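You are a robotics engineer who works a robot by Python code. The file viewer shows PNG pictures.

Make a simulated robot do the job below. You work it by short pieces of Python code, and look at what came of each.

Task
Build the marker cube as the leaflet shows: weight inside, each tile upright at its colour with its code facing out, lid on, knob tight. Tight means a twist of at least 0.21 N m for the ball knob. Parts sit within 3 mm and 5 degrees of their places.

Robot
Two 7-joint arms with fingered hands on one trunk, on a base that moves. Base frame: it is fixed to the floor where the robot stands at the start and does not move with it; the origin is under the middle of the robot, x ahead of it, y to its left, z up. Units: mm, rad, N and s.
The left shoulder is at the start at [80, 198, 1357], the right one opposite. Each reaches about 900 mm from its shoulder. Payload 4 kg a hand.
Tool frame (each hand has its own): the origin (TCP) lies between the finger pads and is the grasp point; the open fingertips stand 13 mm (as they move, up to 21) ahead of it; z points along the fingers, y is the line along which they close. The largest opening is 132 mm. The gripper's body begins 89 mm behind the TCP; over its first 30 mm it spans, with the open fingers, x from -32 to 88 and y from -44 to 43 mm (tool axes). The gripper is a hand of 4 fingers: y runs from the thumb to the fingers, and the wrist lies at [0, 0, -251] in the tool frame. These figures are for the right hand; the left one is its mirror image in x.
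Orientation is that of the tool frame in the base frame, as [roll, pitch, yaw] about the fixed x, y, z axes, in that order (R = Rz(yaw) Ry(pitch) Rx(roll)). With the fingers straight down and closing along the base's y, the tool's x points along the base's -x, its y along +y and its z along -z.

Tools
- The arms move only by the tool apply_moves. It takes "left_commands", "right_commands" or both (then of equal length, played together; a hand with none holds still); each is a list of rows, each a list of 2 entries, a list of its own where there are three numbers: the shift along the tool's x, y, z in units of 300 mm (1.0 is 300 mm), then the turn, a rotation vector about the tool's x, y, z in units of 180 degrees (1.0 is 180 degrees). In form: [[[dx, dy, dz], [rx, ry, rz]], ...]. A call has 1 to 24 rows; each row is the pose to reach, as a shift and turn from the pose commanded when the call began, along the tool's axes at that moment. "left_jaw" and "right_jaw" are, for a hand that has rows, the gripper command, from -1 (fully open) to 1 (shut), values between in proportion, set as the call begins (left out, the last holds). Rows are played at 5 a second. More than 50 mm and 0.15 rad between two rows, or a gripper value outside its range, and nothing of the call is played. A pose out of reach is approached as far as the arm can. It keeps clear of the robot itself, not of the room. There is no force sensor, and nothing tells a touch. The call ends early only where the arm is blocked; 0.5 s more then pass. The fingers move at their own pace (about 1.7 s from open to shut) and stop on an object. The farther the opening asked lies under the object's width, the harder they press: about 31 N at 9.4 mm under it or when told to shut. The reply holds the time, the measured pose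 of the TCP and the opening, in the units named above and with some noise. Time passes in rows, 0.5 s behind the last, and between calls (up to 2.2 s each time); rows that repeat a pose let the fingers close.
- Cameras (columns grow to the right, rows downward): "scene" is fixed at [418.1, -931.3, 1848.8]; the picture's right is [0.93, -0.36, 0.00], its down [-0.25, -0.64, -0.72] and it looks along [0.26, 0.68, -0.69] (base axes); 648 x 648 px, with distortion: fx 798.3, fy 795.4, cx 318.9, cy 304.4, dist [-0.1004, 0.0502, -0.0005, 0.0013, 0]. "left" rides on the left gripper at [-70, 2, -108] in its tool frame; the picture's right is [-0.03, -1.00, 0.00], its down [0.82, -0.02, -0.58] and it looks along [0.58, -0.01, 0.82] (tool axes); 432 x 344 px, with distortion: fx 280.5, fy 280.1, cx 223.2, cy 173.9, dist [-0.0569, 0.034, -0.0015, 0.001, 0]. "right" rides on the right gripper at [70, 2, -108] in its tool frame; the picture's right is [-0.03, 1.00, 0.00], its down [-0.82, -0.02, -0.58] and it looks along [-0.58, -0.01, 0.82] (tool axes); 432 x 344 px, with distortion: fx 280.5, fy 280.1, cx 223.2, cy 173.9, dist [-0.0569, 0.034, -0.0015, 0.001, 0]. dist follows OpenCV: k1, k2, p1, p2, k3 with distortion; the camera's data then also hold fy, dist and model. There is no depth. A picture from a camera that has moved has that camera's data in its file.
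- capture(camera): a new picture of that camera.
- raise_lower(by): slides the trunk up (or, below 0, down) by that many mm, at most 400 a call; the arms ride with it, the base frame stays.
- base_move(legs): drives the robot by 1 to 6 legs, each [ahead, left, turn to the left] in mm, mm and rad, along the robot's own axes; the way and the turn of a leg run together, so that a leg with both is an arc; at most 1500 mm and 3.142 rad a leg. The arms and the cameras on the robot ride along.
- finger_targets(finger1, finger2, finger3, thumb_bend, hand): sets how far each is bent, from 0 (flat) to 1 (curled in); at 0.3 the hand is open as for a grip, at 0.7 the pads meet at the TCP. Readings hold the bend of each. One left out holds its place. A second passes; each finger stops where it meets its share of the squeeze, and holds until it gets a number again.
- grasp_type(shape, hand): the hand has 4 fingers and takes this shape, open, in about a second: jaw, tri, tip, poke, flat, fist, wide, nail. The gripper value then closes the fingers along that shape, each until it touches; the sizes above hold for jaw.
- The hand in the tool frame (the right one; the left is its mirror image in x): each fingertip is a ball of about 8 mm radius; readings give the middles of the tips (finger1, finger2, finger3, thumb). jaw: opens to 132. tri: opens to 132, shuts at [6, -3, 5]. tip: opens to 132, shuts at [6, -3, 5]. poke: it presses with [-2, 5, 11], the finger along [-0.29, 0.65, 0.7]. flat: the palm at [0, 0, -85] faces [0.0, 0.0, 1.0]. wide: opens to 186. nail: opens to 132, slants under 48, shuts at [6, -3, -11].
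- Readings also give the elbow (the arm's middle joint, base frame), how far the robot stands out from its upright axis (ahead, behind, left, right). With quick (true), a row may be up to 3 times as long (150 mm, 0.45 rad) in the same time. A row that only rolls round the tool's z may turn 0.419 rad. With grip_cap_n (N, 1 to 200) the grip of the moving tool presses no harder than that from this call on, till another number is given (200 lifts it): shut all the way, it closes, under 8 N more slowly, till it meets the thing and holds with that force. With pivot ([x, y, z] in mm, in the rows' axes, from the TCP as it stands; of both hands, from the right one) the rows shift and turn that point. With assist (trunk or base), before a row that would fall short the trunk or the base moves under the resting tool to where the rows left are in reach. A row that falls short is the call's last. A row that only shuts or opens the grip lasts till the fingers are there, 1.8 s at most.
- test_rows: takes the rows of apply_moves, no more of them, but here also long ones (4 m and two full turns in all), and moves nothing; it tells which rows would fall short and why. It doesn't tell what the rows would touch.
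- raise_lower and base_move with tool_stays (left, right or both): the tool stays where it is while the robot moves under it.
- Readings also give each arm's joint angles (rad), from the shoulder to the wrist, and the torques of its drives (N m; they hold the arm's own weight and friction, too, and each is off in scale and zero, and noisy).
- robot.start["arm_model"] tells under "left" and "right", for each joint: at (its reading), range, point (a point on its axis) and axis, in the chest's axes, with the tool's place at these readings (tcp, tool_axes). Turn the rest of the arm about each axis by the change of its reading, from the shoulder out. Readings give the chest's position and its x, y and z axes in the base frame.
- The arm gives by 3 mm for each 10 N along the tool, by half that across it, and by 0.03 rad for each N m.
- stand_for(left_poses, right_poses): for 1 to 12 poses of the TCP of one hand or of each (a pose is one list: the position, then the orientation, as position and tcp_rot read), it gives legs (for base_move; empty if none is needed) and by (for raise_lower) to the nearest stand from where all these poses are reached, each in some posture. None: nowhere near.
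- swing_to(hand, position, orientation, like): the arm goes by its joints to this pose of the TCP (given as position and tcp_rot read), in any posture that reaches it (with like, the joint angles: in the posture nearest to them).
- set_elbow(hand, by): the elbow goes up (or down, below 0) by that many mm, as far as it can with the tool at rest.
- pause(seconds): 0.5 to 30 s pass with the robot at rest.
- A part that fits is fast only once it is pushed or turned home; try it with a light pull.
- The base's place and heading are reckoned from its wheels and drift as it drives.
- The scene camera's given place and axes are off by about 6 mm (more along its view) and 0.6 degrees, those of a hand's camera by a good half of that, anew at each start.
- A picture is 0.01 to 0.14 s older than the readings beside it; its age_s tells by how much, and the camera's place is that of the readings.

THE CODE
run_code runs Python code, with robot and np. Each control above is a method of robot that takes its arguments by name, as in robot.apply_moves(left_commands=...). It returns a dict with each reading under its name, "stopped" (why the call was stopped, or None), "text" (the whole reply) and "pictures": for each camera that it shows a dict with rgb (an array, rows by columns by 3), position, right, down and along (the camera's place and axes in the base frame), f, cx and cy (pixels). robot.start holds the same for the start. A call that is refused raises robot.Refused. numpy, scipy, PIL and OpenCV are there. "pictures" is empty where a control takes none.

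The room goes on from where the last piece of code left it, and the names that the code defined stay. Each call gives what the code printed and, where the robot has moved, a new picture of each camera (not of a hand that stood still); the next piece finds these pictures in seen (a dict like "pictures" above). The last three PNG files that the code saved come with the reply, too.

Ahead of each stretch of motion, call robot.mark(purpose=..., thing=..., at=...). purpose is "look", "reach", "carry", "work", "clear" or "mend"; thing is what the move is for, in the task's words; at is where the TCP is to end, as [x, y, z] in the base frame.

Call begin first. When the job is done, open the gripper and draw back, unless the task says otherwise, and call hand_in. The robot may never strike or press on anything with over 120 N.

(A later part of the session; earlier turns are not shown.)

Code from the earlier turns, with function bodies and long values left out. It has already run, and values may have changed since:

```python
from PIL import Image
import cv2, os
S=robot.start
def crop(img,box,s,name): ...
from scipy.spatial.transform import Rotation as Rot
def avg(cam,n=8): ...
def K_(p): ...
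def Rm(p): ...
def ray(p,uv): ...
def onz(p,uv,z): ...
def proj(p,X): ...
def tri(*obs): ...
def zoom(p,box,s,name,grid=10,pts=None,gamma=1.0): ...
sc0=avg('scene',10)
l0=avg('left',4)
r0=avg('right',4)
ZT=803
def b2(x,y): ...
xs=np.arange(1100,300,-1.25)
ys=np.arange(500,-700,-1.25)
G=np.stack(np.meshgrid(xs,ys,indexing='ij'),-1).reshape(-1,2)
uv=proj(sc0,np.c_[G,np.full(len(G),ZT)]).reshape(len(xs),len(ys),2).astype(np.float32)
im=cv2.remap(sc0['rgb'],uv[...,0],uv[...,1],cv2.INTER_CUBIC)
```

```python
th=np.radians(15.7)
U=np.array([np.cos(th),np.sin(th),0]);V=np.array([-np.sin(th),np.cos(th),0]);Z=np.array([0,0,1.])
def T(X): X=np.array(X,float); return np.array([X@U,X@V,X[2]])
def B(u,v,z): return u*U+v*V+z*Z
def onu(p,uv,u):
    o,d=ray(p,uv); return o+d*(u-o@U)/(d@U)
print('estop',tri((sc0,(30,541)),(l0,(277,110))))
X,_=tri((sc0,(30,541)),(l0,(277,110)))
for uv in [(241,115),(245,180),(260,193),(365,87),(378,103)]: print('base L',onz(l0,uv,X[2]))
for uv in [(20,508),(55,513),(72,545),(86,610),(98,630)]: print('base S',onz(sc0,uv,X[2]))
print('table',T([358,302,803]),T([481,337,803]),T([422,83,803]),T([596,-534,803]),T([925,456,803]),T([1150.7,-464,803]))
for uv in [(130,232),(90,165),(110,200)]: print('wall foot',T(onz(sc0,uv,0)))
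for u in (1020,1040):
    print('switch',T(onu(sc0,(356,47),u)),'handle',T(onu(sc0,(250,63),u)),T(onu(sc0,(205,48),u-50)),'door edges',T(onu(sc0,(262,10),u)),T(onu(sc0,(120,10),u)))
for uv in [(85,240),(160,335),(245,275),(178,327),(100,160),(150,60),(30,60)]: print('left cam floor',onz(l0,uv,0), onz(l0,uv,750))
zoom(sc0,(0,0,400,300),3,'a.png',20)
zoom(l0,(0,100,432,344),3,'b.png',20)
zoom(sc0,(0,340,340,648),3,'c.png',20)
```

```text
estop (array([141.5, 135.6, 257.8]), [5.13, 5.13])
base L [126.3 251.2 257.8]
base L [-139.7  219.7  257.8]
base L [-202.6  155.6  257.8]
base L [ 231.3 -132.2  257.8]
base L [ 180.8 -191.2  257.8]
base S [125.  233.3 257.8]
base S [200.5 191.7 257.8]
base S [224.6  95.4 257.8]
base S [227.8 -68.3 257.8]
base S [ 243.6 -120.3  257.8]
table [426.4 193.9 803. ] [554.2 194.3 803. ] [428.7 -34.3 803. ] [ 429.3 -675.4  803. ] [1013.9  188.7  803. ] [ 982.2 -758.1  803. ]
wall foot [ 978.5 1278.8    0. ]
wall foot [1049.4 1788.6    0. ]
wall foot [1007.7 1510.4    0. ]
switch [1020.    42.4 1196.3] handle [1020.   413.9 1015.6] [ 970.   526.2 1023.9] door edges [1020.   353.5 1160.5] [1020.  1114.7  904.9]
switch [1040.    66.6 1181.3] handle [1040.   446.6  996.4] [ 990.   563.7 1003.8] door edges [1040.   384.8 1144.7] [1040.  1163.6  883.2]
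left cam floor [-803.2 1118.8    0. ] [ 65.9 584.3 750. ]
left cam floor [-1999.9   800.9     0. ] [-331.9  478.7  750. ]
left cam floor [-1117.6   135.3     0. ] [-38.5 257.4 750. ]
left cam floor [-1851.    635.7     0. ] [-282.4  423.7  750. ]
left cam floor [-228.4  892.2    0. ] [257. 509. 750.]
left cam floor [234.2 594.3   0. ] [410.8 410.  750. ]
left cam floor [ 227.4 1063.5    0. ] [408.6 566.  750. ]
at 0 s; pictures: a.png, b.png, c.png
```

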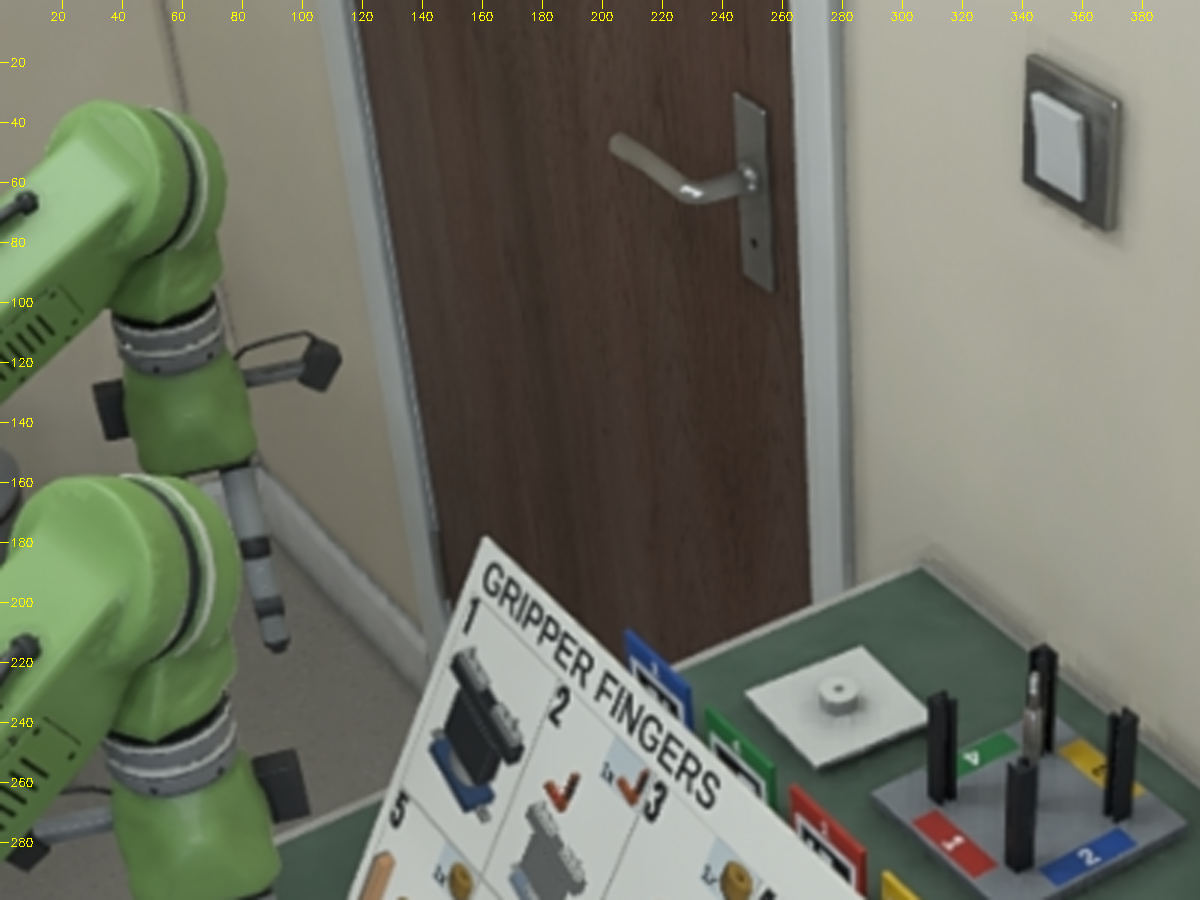

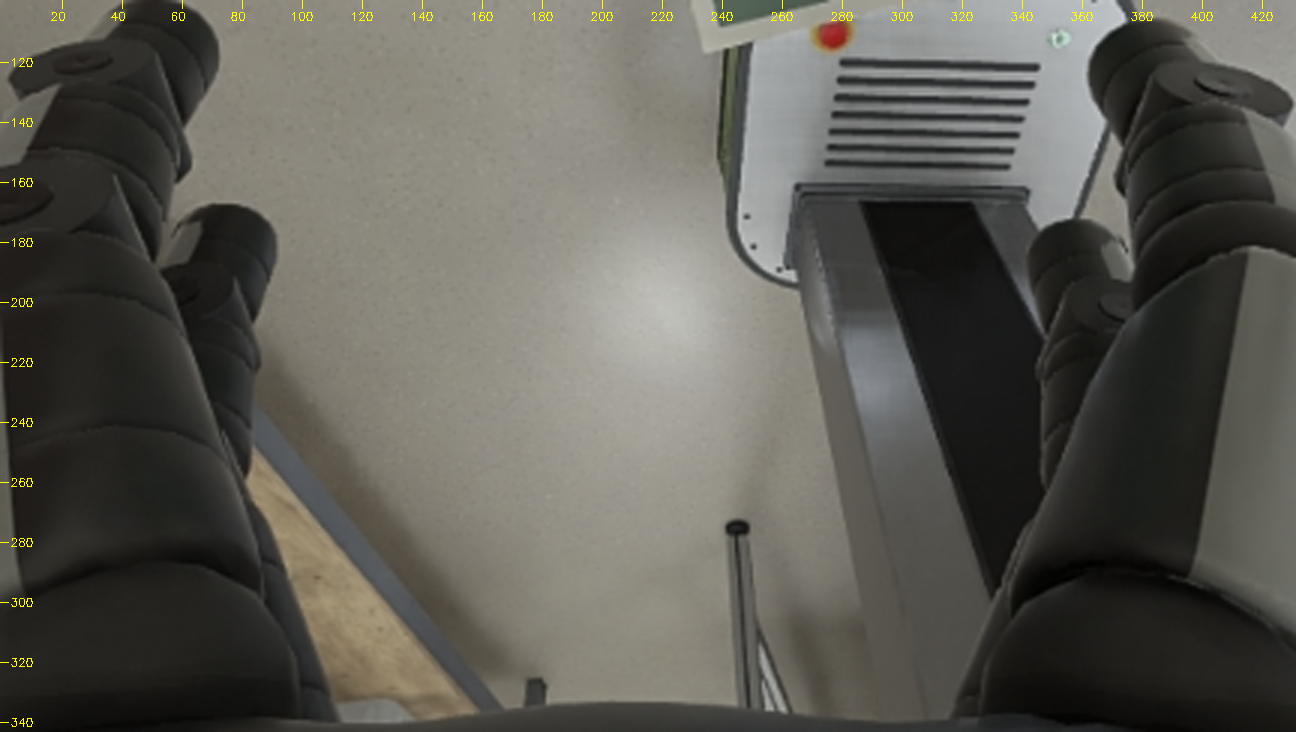

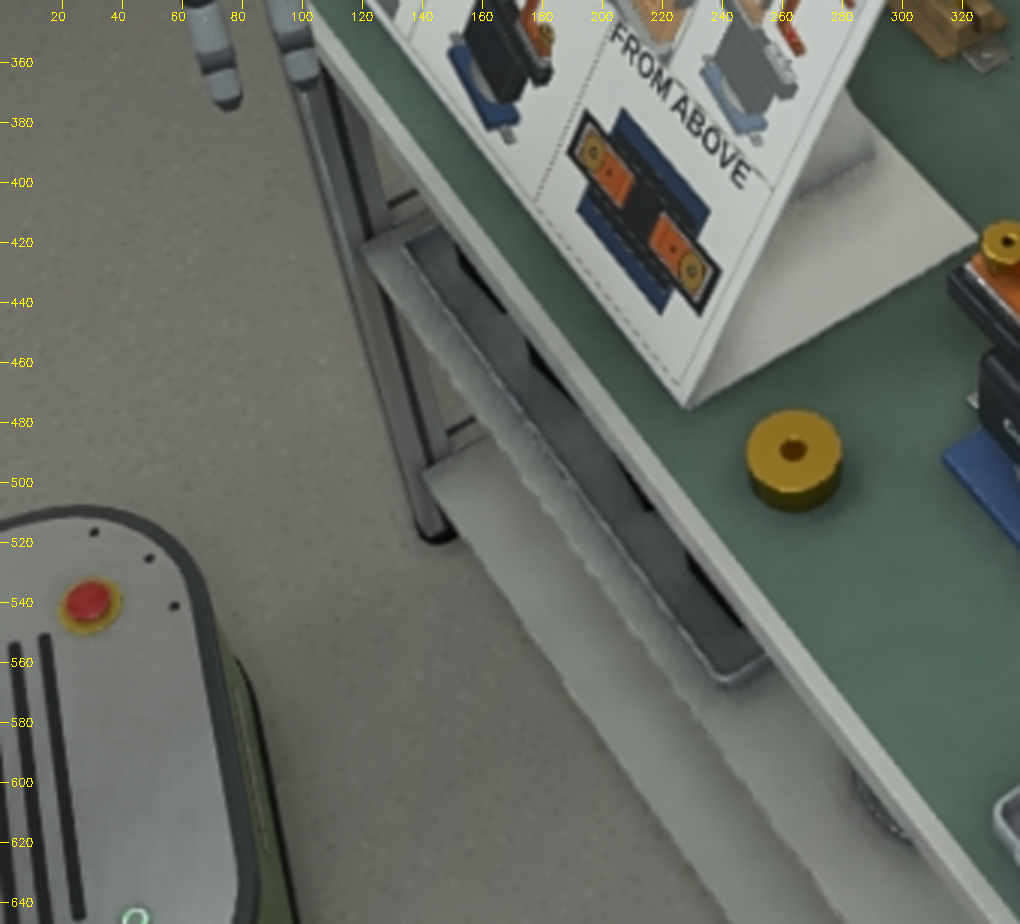

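```python
from scipy.optimize import least_squares
AM=S['arm_model']
def fk(hand,q,full=False):
    m=AM[hand]; R=np.eye(3); t=np.zeros(3); pts=[]
    for i in range(7):
        p=np.array(m['point'][i]); a=np.array(m['axis'][i]); a=a/np.linalg.norm(a)
        pts.append(R@p+t)
        Ri=Rot.from_rotvec(a*(q[i]-m['at'][i])).as_matrix()
        t=R@(p-Ri@p)+t; R=R@Ri
    tcp=R@np.array(m['tcp'])+t; Rt=R@np.array(m['tool_axes']).T
    return (tcp,Rt,np.array(pts)) if full else (tcp,Rt)
def ik(hand,p,R,q0):
    m=AM[hand]; lo=np.array(m['range'])[:,0]; hi=np.array(m['range'])[:,1]
    q0=np.clip(q0,lo+1e-3,hi-1e-3)
    def f(q):
        a,b=fk(hand,q); return np.r_[a-p,300*Rot.from_matrix(b@R.T).as_rotvec(),0.3*(q-q0)]
    r=least_squares(f,q0,bounds=(lo,hi),max_nfev=60); return r.x,np.linalg.norm(r.fun[:6])
def Rdown(yaw_x):  # tool x points along this world angle, z down
    x=np.array([np.cos(yaw_x),np.sin(yaw_x),0]); z=np.array([0,0,-1.]); return np.c_[x,np.cross(z,x),z]
np.set_printoptions(precision=2,suppress=True,linewidth=160)
for hand in ('right',):
  for dz in (-550,-450,-350,-250):
    q=np.array(AM[hand]['at'])
    for r in (250,350,450,550,600,620,640):
        p=np.array([78+r,-198,dz]); q,e=ik(hand,p,Rdown(np.pi),q)
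        print(hand,dz,r,q,round(e,1),fk(hand,q,True)[2][2:5,2])
```

```text
right -550 250 [-0.   -0.85  1.06  1.38  2.51  1.94  0.94] 0.0 [-111.07 -267.91 -302.23]
right -550 350 [-0.   -0.45  0.99  1.08  2.49  1.98  0.92] 0.0 [-150.9  -276.82 -308.27]
right -550 450 [-0.    0.    0.78  0.78  2.53  1.9   0.96] 0.0 [-167.77 -261.27 -297.72]
right -550 550 [-0.    0.64  0.29  0.44  2.65  1.65  1.08] 0.0 [-134.12 -204.82 -258.9 ]
right -550 600 [-0.    1.1  -0.21  0.33  2.74  1.4   1.17] 18.7 [ -75.72 -153.29 -220.7 ]
right -550 620 [-0.    1.11 -0.21  0.33  2.75  1.37  1.18] 33.2 [ -74.48 -150.79 -217.54]
right -550 640 [-0.    1.12 -0.21  0.33  2.76  1.35  1.19] 47.8 [ -73.32 -148.44 -214.57]
right -450 250 [-0.   -0.93  1.21  1.58  2.25  2.37  0.68] 0.0 [-100.49 -251.6  -258.1 ]
right -450 350 [-0.   -0.52  1.17  1.22  2.23  2.4   0.66] 0.0 [-145.97 -257.07 -261.68]
right -450 450 [-0.   -0.05  0.96  0.92  2.29  2.32  0.72] 0.0 [-167.55 -242.65 -252.21]
right -450 550 [-0.    0.49  0.57  0.63  2.43  2.08  0.86] 0.0 [-148.28 -198.82 -223.07]
right -450 600 [-0.    0.89  0.21  0.43  2.56  1.85  0.99] 0.0 [-105.35 -149.28 -189.55]
right -450 620 [-0.    1.26 -0.21  0.33  2.65  1.64  1.08] 3.2 [ -51.32 -103.89 -158.02]
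right -450 640 [-0.    1.26 -0.21  0.33  2.66  1.61  1.09] 18.2 [ -50.43 -102.12 -155.76]
right -350 250 [-0.   -1.13  1.63  1.53  1.95  2.75  0.38] 0.0 [ -71.71 -201.77 -190.69]
right -350 350 [-0.   -0.62  1.58  1.08  1.93  2.77  0.36] 0.0 [-136.74 -203.43 -191.75]
right -350 450 [-0.   -0.07  1.26  0.81  2.    2.69  0.43] 0.0 [-167.4  -195.53 -186.67]
right -350 550 [-0.    0.48  0.79  0.63  2.2   2.44  0.63] 0.0 [-148.34 -163.27 -165.74]
right -350 600 [-0.    0.82  0.46  0.5   2.34  2.23  0.77] 0.0 [-114.34 -127.85 -142.43]
right -350 620 [-0.    1.    0.27  0.43  2.42  2.11  0.85] 0.0 [ -90.15 -104.41 -126.82]
right -350 640 [-0.    1.41 -0.21  0.33  2.55  1.86  0.98] 0.5 [-25.76 -51.89 -91.32]
right -250 250 [-0.   -1.15  1.66  1.69  1.84  2.86  0.27] 63.5 [ -68.37 -197.65 -169.16]
right -250 350 [-0.   -0.64  1.66  1.17  1.84  2.86  0.27] 59.8 [-134.81 -191.91 -164.49]
right -250 450 [-0.    0.02  1.66  0.38  1.84  2.86  0.27] 4.2 [-167.73 -113.45  -99.01]
right -250 550 [-0.    0.58  1.04  0.38  2.    2.69  0.43] 0.0 [-140.06  -95.13  -86.41]
right -250 600 [-0.    0.91  0.63  0.39  2.16  2.5   0.59] 0.0 [-102.91  -71.74  -71.26]
right -250 620 [-0.    1.08  0.42  0.37  2.24  2.39  0.67] 0.0 [-79.4  -55.34 -60.55]
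right -250 640 [-0.    1.32  0.12  0.34  2.35  2.23  0.78] 0.0 [-40.96 -26.96 -41.84]
at 0 s; pictures: none, as the robot has not moved
```

```python
from scipy.interpolate import CubicSpline, PchipInterpolator
from scipy.spatial.transform import Slerp
print('leg foot',T(onz(sc0,(143,516),0)),'leg top',T(onz(sc0,(104,365),770)))
def RPY(r): return Rot.from_euler('xyz',r).as_matrix()
CMD={h:[np.array(S[h+'_position'],float),RPY(S[h+'_tcp_rot'])] for h in ('left','right')}
LAST=S
def Rpsi(psi_deg): return Rdown(np.radians(psi_deg)+th)
def psi_of(R): return np.degrees(np.arctan2(R[1,0],R[0,0])-th)
def ease(n,a=0.25):
    t=np.linspace(0,1,401); v=np.clip(np.minimum(t/a,(1-t)/a),0,1); v=0.15+0.85*(3*v**2-2*v**3); s=np.r_[0,np.cumsum((v[1:]+v[:-1])/2)]; s/=s[-1]
    return np.interp(np.arange(1,n+1)/n,t,s)
def path(hand,wps,n,R1=None,dyaw=None,rspan=(0,1),a=0.25,start=None):
    """smooth path through waypoints; the turn (about world z by dyaw degrees, plus any rest to R1) runs along with it"""
    p0,R0=start if start is not None else CMD[hand]
    W=np.array([p0]+[np.array(w,float) for w in wps]); d=np.r_[0,np.cumsum(np.maximum(np.linalg.norm(np.diff(W,axis=0),axis=1),1e-3))]; d/=d[-1]
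    sp=PchipInterpolator(d,W,axis=0); tt=np.linspace(0,1,600); Pp=sp(tt); L=np.r_[0,np.cumsum(np.linalg.norm(np.diff(Pp,axis=0),axis=1)+1e-9)]; L/=L[-1]
    s=ease(n,a); pos=sp(np.interp(s,L,tt))
    yaw=np.radians(dyaw or 0.); Ry=Rot.from_rotvec([0,0,yaw]).as_matrix()@R0
    rest=Rot.from_matrix(Ry.T@R1).as_rotvec() if R1 is not None else np.zeros(3)
    k=np.clip((np.arange(1,n+1)/n-rspan[0])/(rspan[1]-rspan[0]),0,1); e=np.r_[0,ease(100,0.12)]; k=np.interp(k,np.linspace(0,1,101),e)
    return [(pos[i],Rot.from_rotvec([0,0,yaw*k[i]]).as_matrix()@R0@Rot.from_rotvec(rest*k[i]).as_matrix()) for i in range(n)]
def rows(hand,poses):
    p0,R0=CMD[hand]
    return [[(R0.T@(p-p0)/300).tolist(),(Rot.from_matrix(R0.T@R).as_rotvec()/np.pi).tolist()] for p,R in poses]
def steps(hand,poses):
    ps=[tuple(CMD[hand])]+list(poses)
    return max(np.linalg.norm(b[0]-a[0]) for a,b in zip(ps,ps[1:])),max(Rot.from_matrix(a[1].T@b[1]).magnitude() for a,b in zip(ps,ps[1:]))
def jaw(w): return float(np.clip(1-w/66.,-1,1))
def test(**kw):
    a={h+'_commands':rows(h,kw[h]) for h in ('left','right') if h in kw}
    for h in kw: print(h,'max step',np.round(steps(h,kw[h]),3))
    print(robot.test_rows(**a)['text'])
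def show(r,hands=('right',)):
    for h in hands:
        p=np.array(r[h+'_position']);R=RPY(r[h+'_tcp_rot'])
        print(h,'T',T(p),'err',T(p-CMD[h][0]),'rot err deg',np.degrees(Rot.from_matrix(R@CMD[h][1].T).as_rotvec()),'psi',round(psi_of(R),1),'w',r[h+'_gripper_width'])
        print('   q',r[h+'_joint angles'],'tau',r[h+'_joint torques']); print('   tips',r[h+'_fingertips'],'bend',r[h+'_bend'])
    print('t',r['t'],'chest',r['chest position'],'base',r['robot x, y, heading'],'stopped',r['stopped'])
def go(left=None,right=None,quiet=False,**kw):
    global LAST
    a={}
    for h,ps in (('left',left),('right',right)):
        if ps is not None: a[h+'_commands']=rows(h,ps)
    r=robot.apply_moves(**a,**kw); LAST=r
    for h,ps in (('left',left),('right',right)):
        if ps is not None: CMD[h]=[np.array(ps[-1][0]),ps[-1][1]]
    if r['stopped']: print('STOPPED',r['text'])
    if not quiet: show(r,[h for h,ps in (('left',left),('right',right)) if ps is not None])
    return r
Wt=onz(sc0,(263.7,489),ZT+22); print(T(Wt))
pre=np.array([Wt[0],Wt[1],925.])
print(psi_of(CMD['right'][1]))
pr=path('right',[B(440,-370,1000),pre],22,R1=Rpsi(235),dyaw=235-164.3)
pl=path('left',[[400,330,1010]],22,dyaw=-160)
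test(left=pl,right=pr)
a=[robot.capture(camera='right')['pictures']['right'] for i in range(4)]
for x in a: print(x['position'],np.round(x['along'],4).tolist())
print(robot.capture(camera='right').keys())
```

```text
leg foot [448.12 167.93   0.  ] leg top [415.6    1.56 770.  ]
[ 484.54 -423.72  825.  ]
-195.66604345059156
left max step [1.87 0.14]
right max step [19.8   0.06]
every row is in reach
left fingertips at the last pose, as now bent (base frame): [[407.0, 254.0, 1006.0], [441.0, 266.0, 1006.0], [390.0, 405.0, 1006.0], [357.0, 393.0, 1006.0]]
right fingertips at the last pose, as now bent (base frame): [[504.0, -271.0, 920.0], [516.0, -237.0, 920.0], [656.0, -286.0, 920.0], [644.0, -320.0, 920.0]]
[ 316.7  -43.9 1121.5] [0.577, -0.016, -0.8166]
[ 316.7  -43.9 1121.5] [0.577, -0.016, -0.8166]
[ 316.7  -43.9 1121.5] [0.577, -0.016, -0.8166]
[ 316.7  -43.9 1121.5] [0.577, -0.016, -0.8166]
dict_keys(['stopped', 'text', 'taken', 'pictures'])
at 0 s; pictures: scene
```

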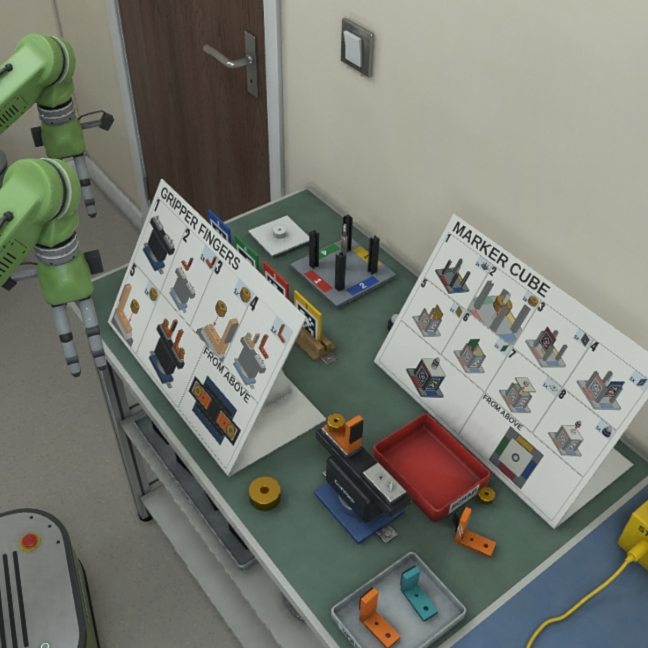

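```python
robot.mark(purpose='reach',thing='weight',at=[float(Wt[0]),float(Wt[1]),822.])
r=go(left=pl,right=pr,right_jaw=jaw(76))
r1=avg('right',4); l1=avg('left',4); sc1=avg('scene',4)
rd1=r
zoom(r1,(0,0,432,344),2.5,'a.png',20,pts=proj(r1,[Wt]))
zoom(l1,(0,0,432,344),2.5,'b.png',20)
zoom(sc1,(130,180,380,540),3,'c.png',20,pts=proj(sc1,[np.array(r['right_position'])+RPY(r['right_tcp_rot'])@np.array(t) for t in r['right_fingertips']]))
```

```text
left T [ 472.55  209.23 1009.9 ] err [-1.83 -0.21 -0.1 ] rot err deg [-0.09 -0.09  0.02] psi 4.4 w 132.0
   q [0.398, -0.637, 1.569, 1.136, 1.318, -2.88, -0.304] tau [-0.34, 5.99, 11.44, 5.07, 0.03, 0.02, 0.05]
   tips [[-17.7, 74.0, 5.2], [17.3, 74.3, 4.5], [17.3, -73.8, 5.0], [-18.0, -74.0, 5.2]] bend [0.3, 0.3, 0.3, 0.3]
right T [ 483.19 -424.38  923.  ] err [-1.35 -0.66 -2.  ] rot err deg [-0.14 -0.05 -0.31] psi -125.3 w 75.7
   q [0.159, 0.161, 1.072, 0.487, 2.409, 2.124, -0.55] tau [-1.57, 15.07, 10.52, 6.25, -0.35, -0.12, -0.01]
   tips [[18.5, 46.3, 5.6], [-17.8, 46.5, 5.1], [-17.9, -45.7, 4.2], [17.9, -46.1, 5.0]] bend [0.47, 0.47, 0.47, 0.48]
t 5.6 chest [3.7, 0.3, 1354.5] base [-1.9, -0.9, 0.003] stopped None
at 6 s; pictures: scene, right, left, a.png, b.png, c.png
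```

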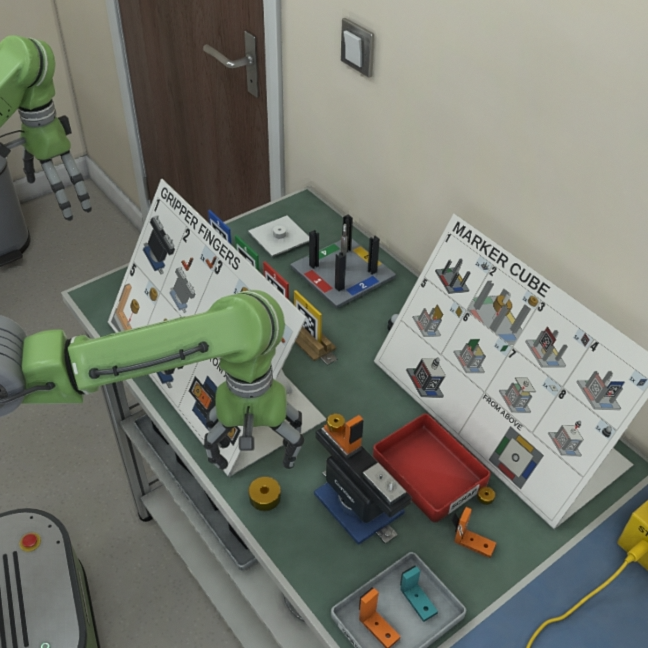

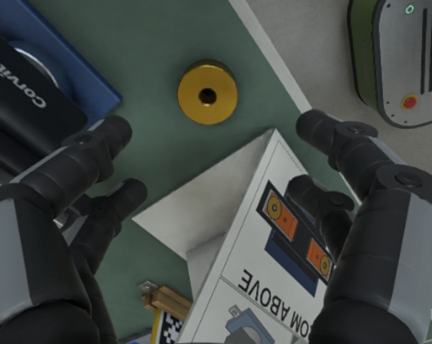

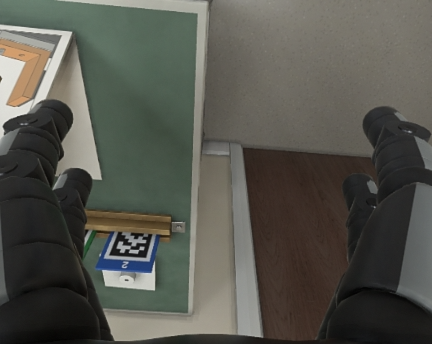

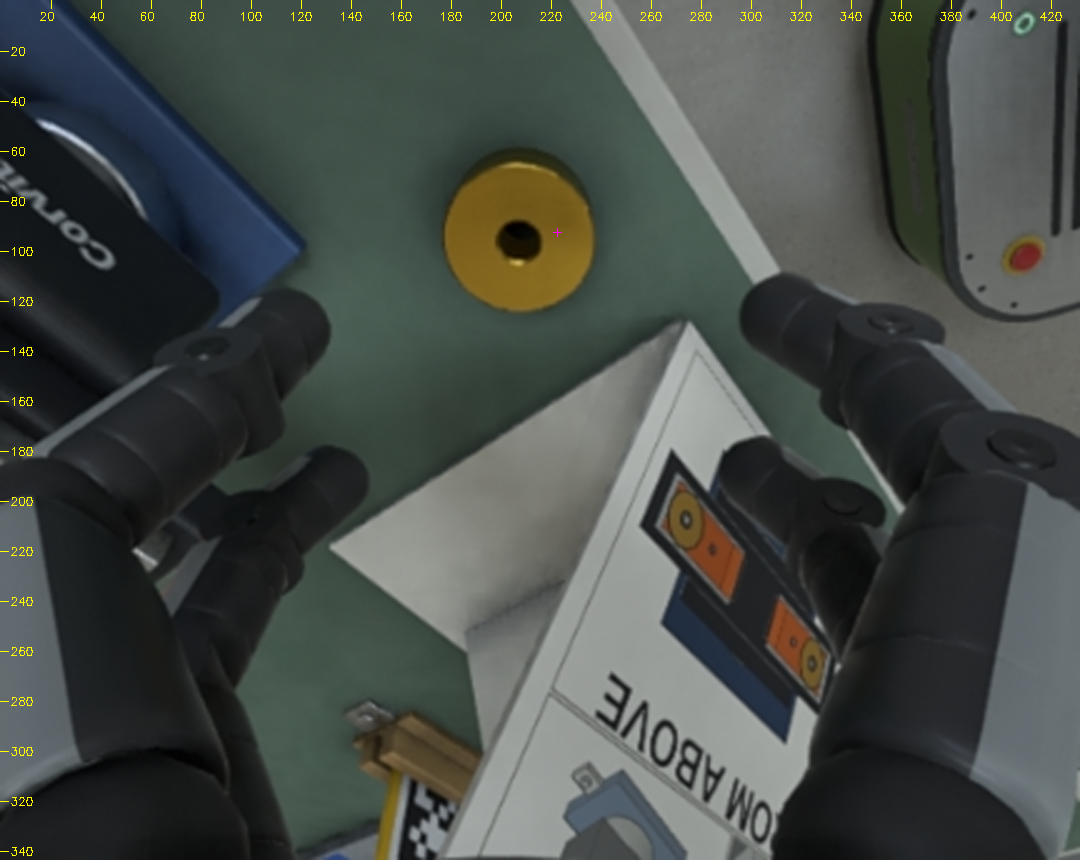

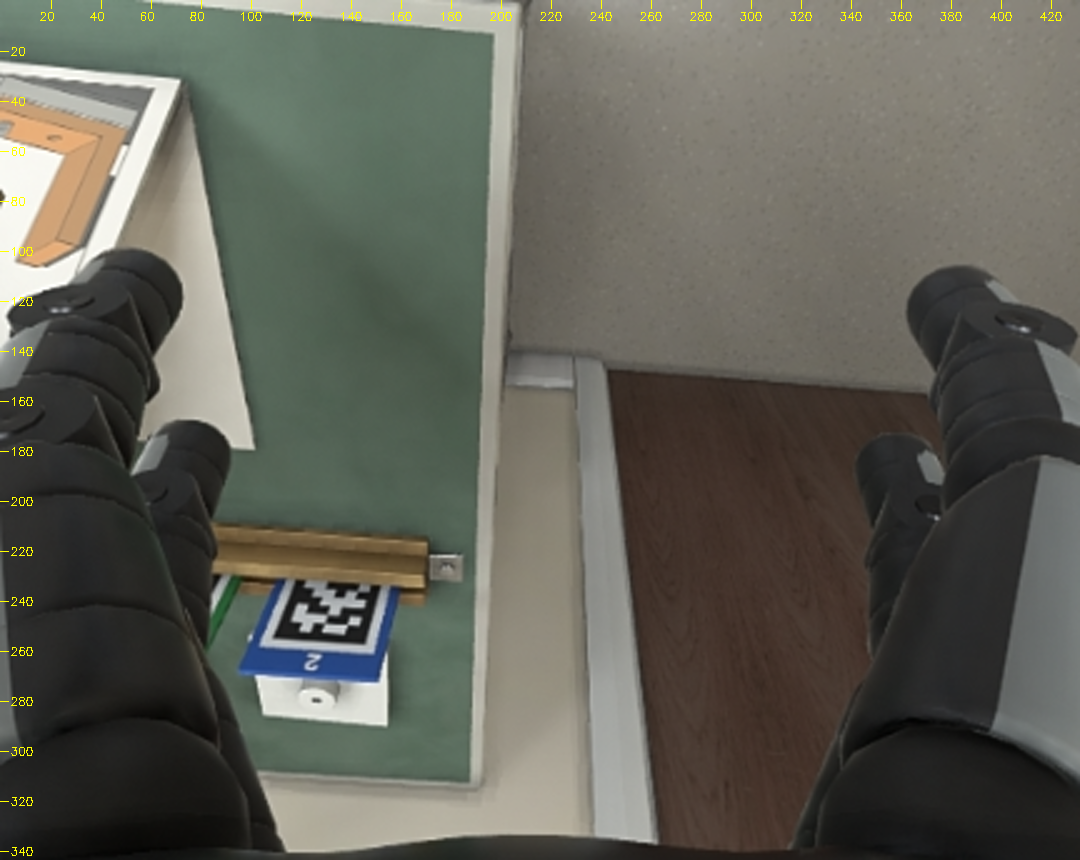

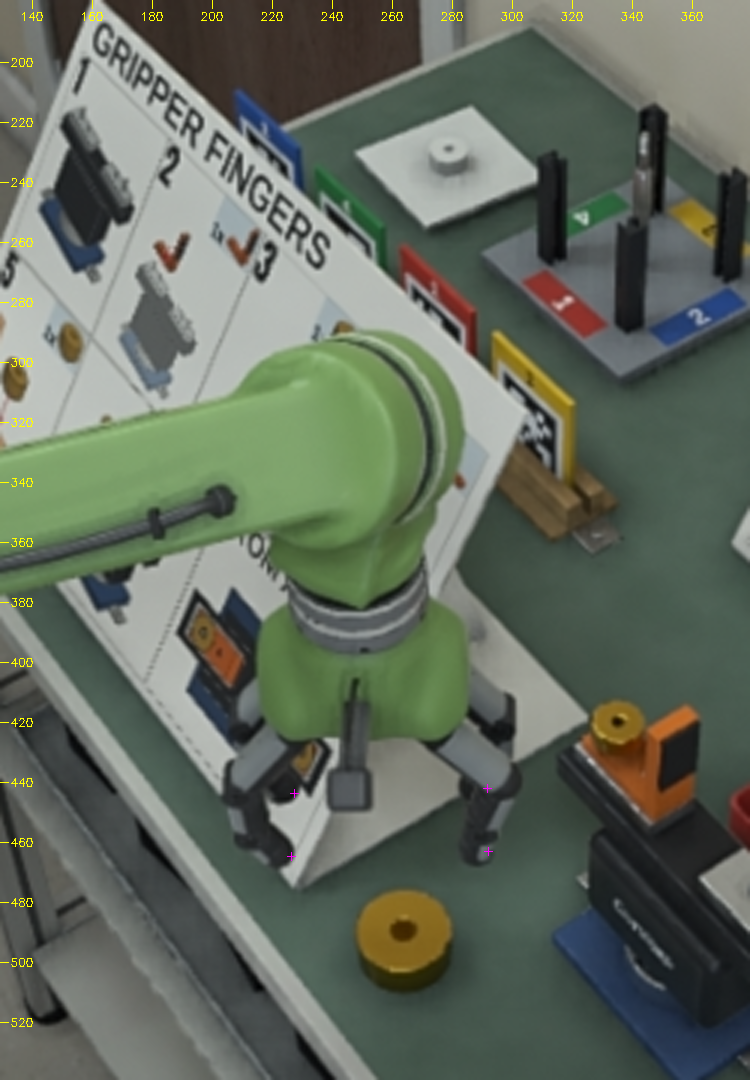

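```python
for p,r,h in ((r0,S,'right'),(r1,rd1,'right'),(l0,S,'left'),(l1,rd1,'left')):
    R=RPY(r[h+'_tcp_rot']); print(h,R.T@(p['position']-np.array(r[h+'_position'])),np.round(Rm(p)@R,4).tolist())
print(rd1['pictures']['right']['position'],r1['position'])
print('bin',T(onz(sc1,(12,263),0)),T(onz(sc1,(29,245),0)),'corner',T(onz(sc1,(85,178),0)))
print('door foot',T(onz(l1,(243,147),0)),T(onz(l1,(365,156),0)),'skirt',T(onz(l1,(215,141),0)),'frame',T(onz(l1,(235,142),0)))
zoom(r1,(120,40,300,240),5,'a.png',10)
zoom(l1,(60,160,220,330),6,'b.png',10)
zoom(sc1,(200,175,400,320),6,'c.png',10)
```

```text
right [  69.3     1.18 -106.6 ] [[-0.0265, 0.9997, 0.0008], [-0.8163, -0.0212, -0.5772], [-0.577, -0.0159, 0.8166]]
right [  69.72    1.82 -108.66] [[-0.0242, 0.9997, 0.0001], [-0.8158, -0.0197, -0.5781], [-0.5779, -0.014, 0.816]]
left [ -69.29    1.02 -109.27] [[-0.0233, -0.9997, -0.0], [0.8169, -0.0191, -0.5765], [0.5763, -0.0134, 0.8172]]
left [ -71.05    2.48 -110.34] [[-0.0248, -0.9997, -0.0016], [0.8153, -0.0193, -0.5786], [0.5784, -0.0157, 0.8156]]
Traceback (most recent call last):
  File "code10", line 4, in <module>
    print(rd1['pictures']['right']['position'],r1['position'])
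          ~~~~~~~~~~~~~~~^^^^^^^^^
KeyError: 'right'
at 6 s; pictures: none, as the robot has not moved
```

```python
print('bin',T(onz(sc1,(12,263),0)),T(onz(sc1,(29,245),0)),'corner',T(onz(sc1,(85,178),0)))
print('door foot',T(onz(l1,(243,147),0)),T(onz(l1,(365,156),0)),'skirt',T(onz(l1,(215,141),0)),'frame',T(onz(l1,(235,142),0)))
zoom(r1,(120,40,300,240),5,'a.png',10)
zoom(l1,(60,160,220,330),6,'b.png',10)
zoom(sc1,(200,175,400,320),6,'c.png',10)
```

```text
bin [ 551.63 1377.63    0.  ] [ 641.1  1438.15    0.  ] corner [ 992.38 1712.93    0.  ]
door foot [1035.35  355.88    0.  ] [1024.35  938.63    0.  ] skirt [1017.18  225.39    0.  ] frame [1013.16  316.09    0.  ]
at 6 s; pictures: a.png, b.png, c.png
```

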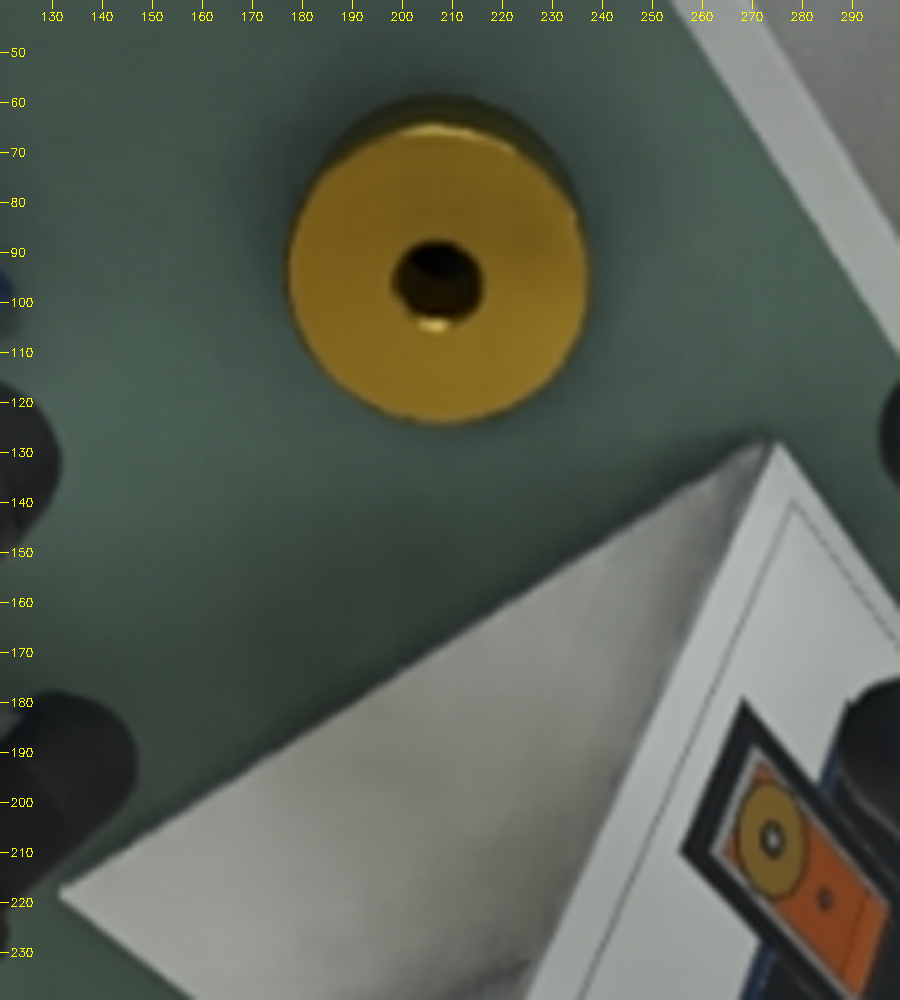

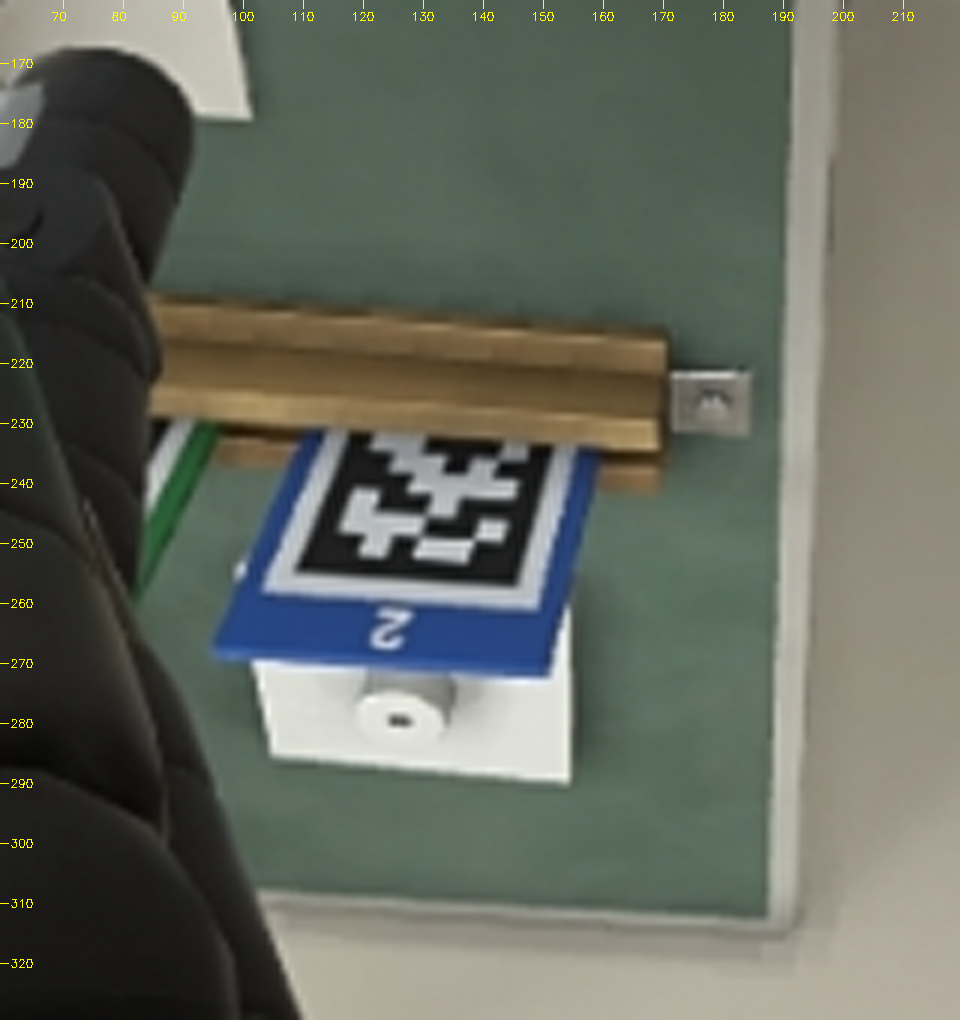

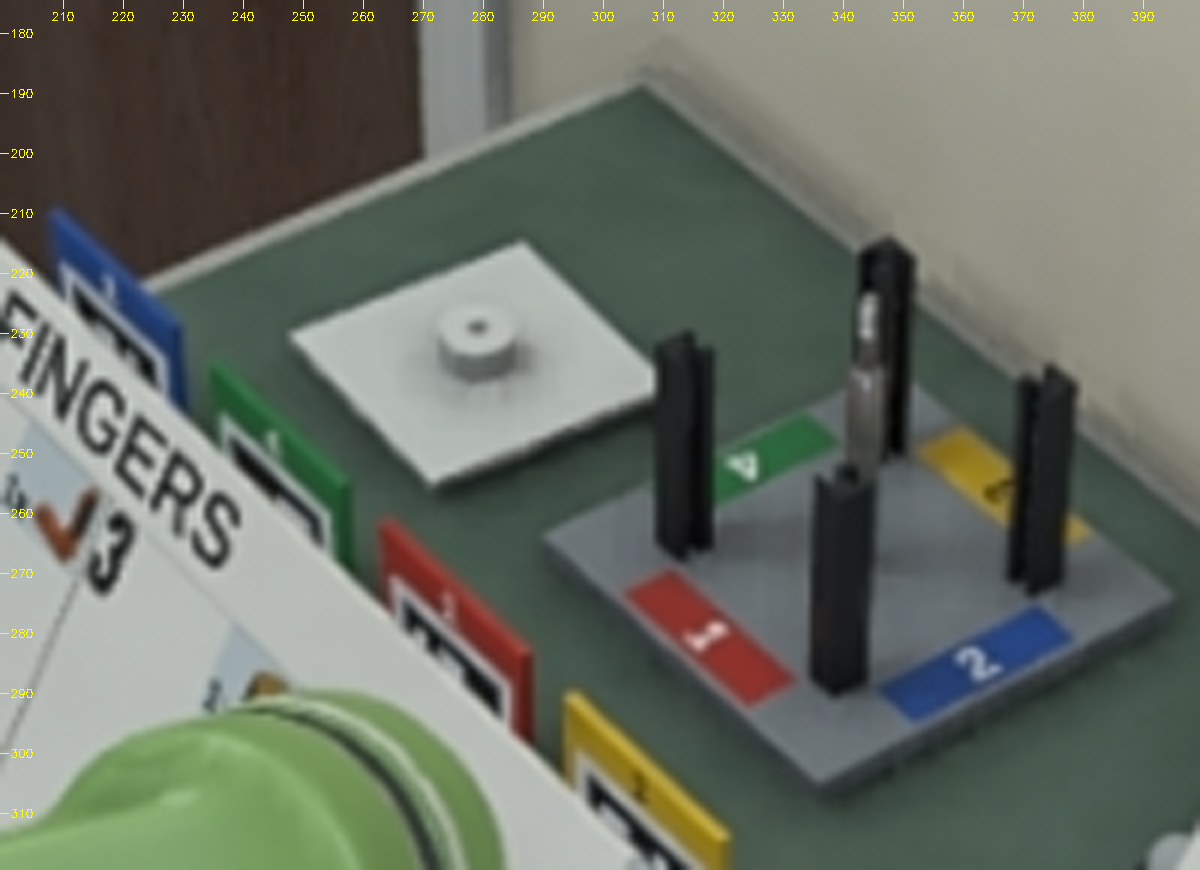

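```python
MOUNT={'right':(np.array([70,1.8,-108.2]),None),'left':(np.array([-70,1.8,-108.2]),None)}
def orth(M):
    u,s,vt=np.linalg.svd(M); return u@vt
MOUNT['right']=(MOUNT['right'][0],orth(np.array([[-0.0252,0.9997,0.0004],[-0.8160,-0.0202,-0.5777],[-0.5775,-0.0148,0.8163]])))
MOUNT['left']=(MOUNT['left'][0],orth(np.array([[-0.0247,-0.9997,-0.0006],[0.8160,-0.0196,-0.5777],[0.5775,-0.0146,0.8163]])))
def toolpose(p,h):
    t,M=MOUNT[h]; R=orth(Rm(p)).T@M; return np.array(p['position'])-R@t,R
def sph(p,C,rad,n=24):
    o=np.array(p['position']); d=C-o; L=np.linalg.norm(d); d/=L; a=np.cross(d,[0.3,0.5,0.8]); a/=np.linalg.norm(a); b=np.cross(d,a)
    c=C-d*rad*rad/L; rr=rad*np.sqrt(1-(rad/L)**2); t=np.linspace(0,2*np.pi,n,endpoint=False)
    return proj(p,c+rr*(np.outer(np.cos(t),a)+np.outer(np.sin(t),b)))
def tipsov(p,h,tips):
    t,R=toolpose(p,h); return np.vstack([sph(p,t+R@np.array(x),8) for x in tips])
zoom(r1,(60,90,380,240),4,'a.png',10,pts=tipsov(r1,'right',[[18,45.9,5],[-18,45.9,5],[-18,-45.9,5],[18,-45.9,5]]),gamma=.6)
zoom(r0,(0,90,432,240),3,'b.png',10,pts=tipsov(r0,'right',[[18,74,5],[-18,74,5],[-18,-74,5],[18,-74,5]]),gamma=.6)
zoom(l1,(0,90,432,240),3,'c.png',10,pts=tipsov(l1,'left',[[18,74,5],[-18,74,5],[-18,-74,5],[18,-74,5]]),gamma=.6)
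```

```text
at 6 s; pictures: a.png, b.png, c.png
```

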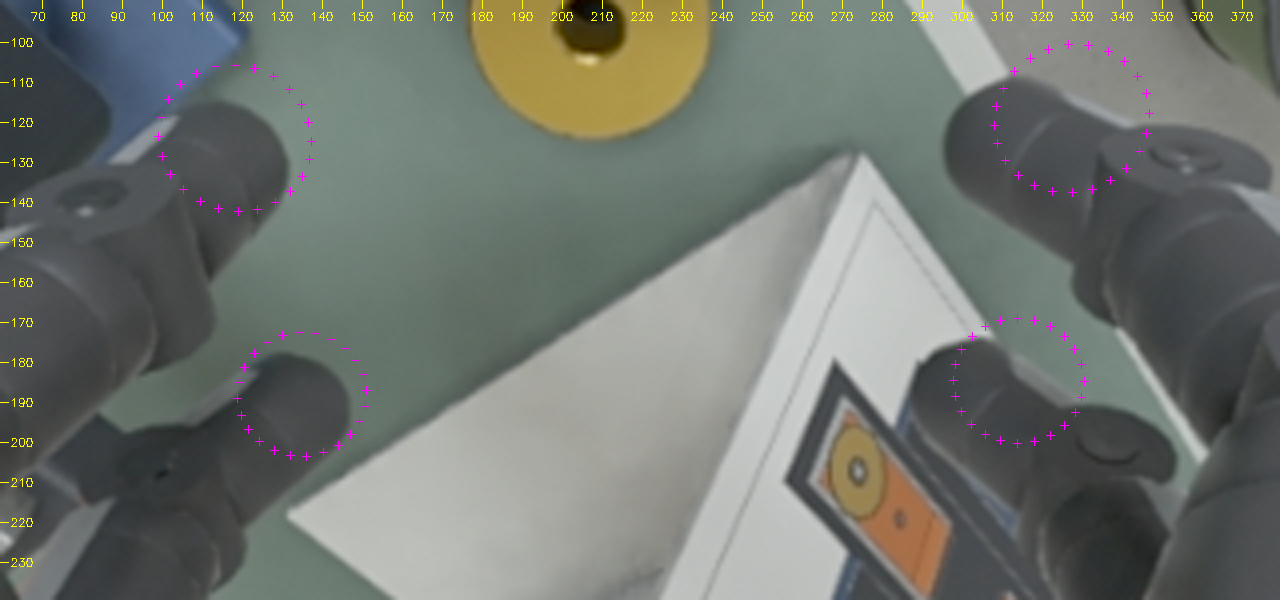

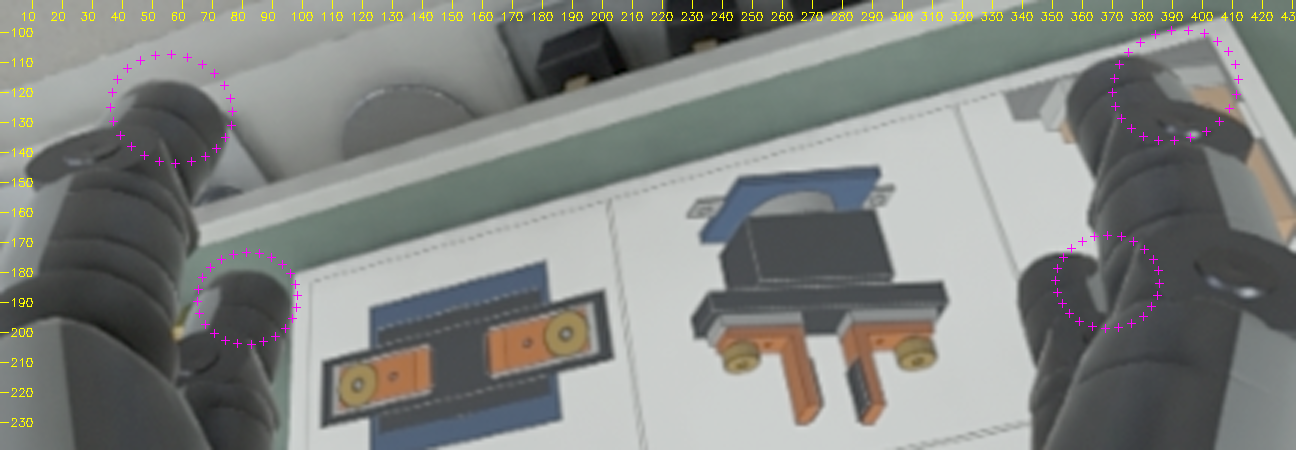

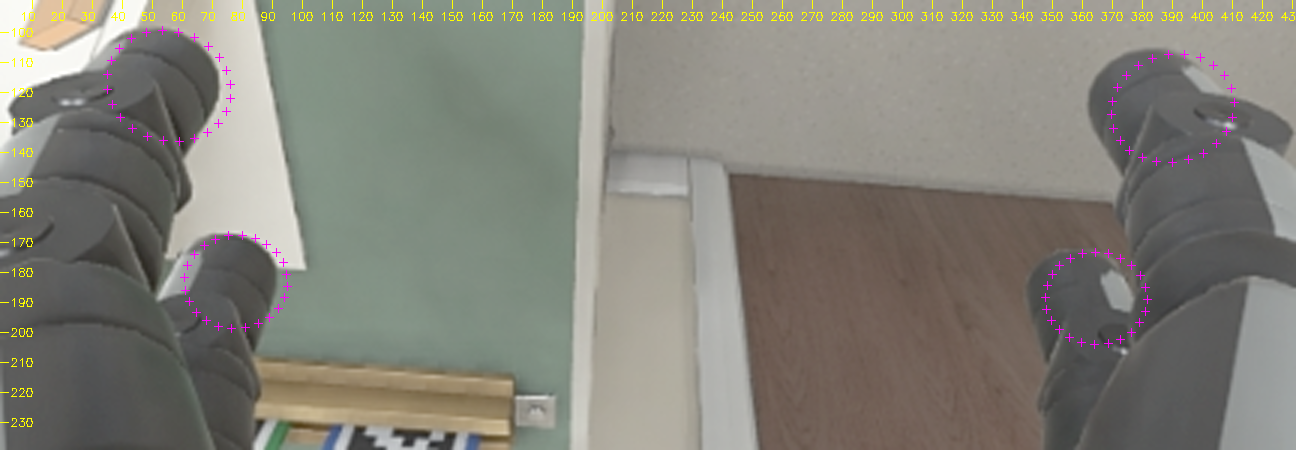

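```python
from scipy.ndimage import map_coordinates, gaussian_filter
def gray(p): return p['rgb'].astype(float)@np.array([.3,.59,.11])
def radial_edges(img,c,angs,r0,r1,sign=1):
    out=[]; rr=np.arange(r0,r1,0.1)
    for a in angs:
        d=np.array([np.cos(a),np.sin(a)]); pts=np.array(c)+rr[:,None]*d
        v=map_coordinates(img,[pts[:,1],pts[:,0]],order=3,mode='nearest'); g=sign*np.gradient(gaussian_filter(v,4)); i=np.argmax(g); out.append(np.r_[pts[i],g[i]*10])
    return np.array(out)
TIPOBS={'right':[],'left':[]}   # (uv, centre in tool frame)
def addtips(p,h,spec):
    g=gray(p); allp=[]
    for c,a0,a1,rad,C in spec:
        e=radial_edges(g,c,np.radians(np.linspace(a0,a1,12)),rad-4,rad+4)
        e=e[e[:,2]>6]
        for x in e: TIPOBS[h].append((x[:2],np.array(C,float))); allp.append(x[:2])
    return np.array(allp)
e1=addtips(r1,'right',[((115,131),-115,25,17,[18,-45.9,5]),((132,192),-115,25,14.5,[-18,-45.9,5]),((312,125),-215,-80,17,[18,45.9,5]),((302,188),-160,-80,14,[-18,45.9,5])])
e0=addtips(r0,'right',[((56,133),-135,10,17,[18,-74,5]),((82,193),-135,-10,14.5,[-18,-74,5]),((373,125),-200,-70,17,[18,74,5]),((354,188),-200,-60,14.5,[-18,74,5])])
e2=addtips(l1,'left',[((54,117),-125,10,18,[-18,74,5]),((77,182),-135,-15,15,[18,74,5]),((381,123),-200,-70,18,[-18,-74,5]),((358,187),-200,-60,15,[18,-74,5])])
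zoom(r1,(60,90,380,240),4,'a.png',10,pts=e1,gamma=.6);zoom(r0,(0,90,432,240),3,'b.png',10,pts=e0,gamma=.6);zoom(l1,(0,90,432,240),3,'c.png',10,pts=e2,gamma=.6)
def und(p,uv): 
    x=cv2.undistortPoints(np.array(uv,float).reshape(-1,1,2),K_(p),np.array(p['dist'],float))[:,0]; d=np.c_[x,np.ones(len(x))]; return d/np.linalg.norm(d,axis=1)[:,None]
def mount(h,x):
    t,M=MOUNT[h]; return t+x[:3],M@Rot.from_rotvec(x[3:6]/1000).as_matrix().T
def tipres(h,x,rad,dz=0):
    t,M=mount(h,x); uv=np.array([o[0] for o in TIPOBS[h]]); C=np.array([o[1] for o in TIPOBS[h]])+[0,0,dz]; d=und(r0,uv)@M
    w=C-t; return np.linalg.norm(w-(w*d).sum(1)[:,None]*d,axis=1)-rad
for h in ('right','left'):
    f=lambda x: np.r_[tipres(h,x,x[6])/0.3,x[:3]/3,x[3:6]/5]
    s=least_squares(f,np.r_[np.zeros(6),8]); print(h,s.x,np.std(tipres(h,s.x,s.x[6])))
```

```text
right [ 4.8   5.34 -4.03  4.34  6.94  5.36  8.11] 0.3314166916989786
left [  1.35  -3.34  -2.33  -3.4  -15.15   2.01   8.24] 0.2586763161047468
at 6 s; pictures: a.png, b.png, c.png
```

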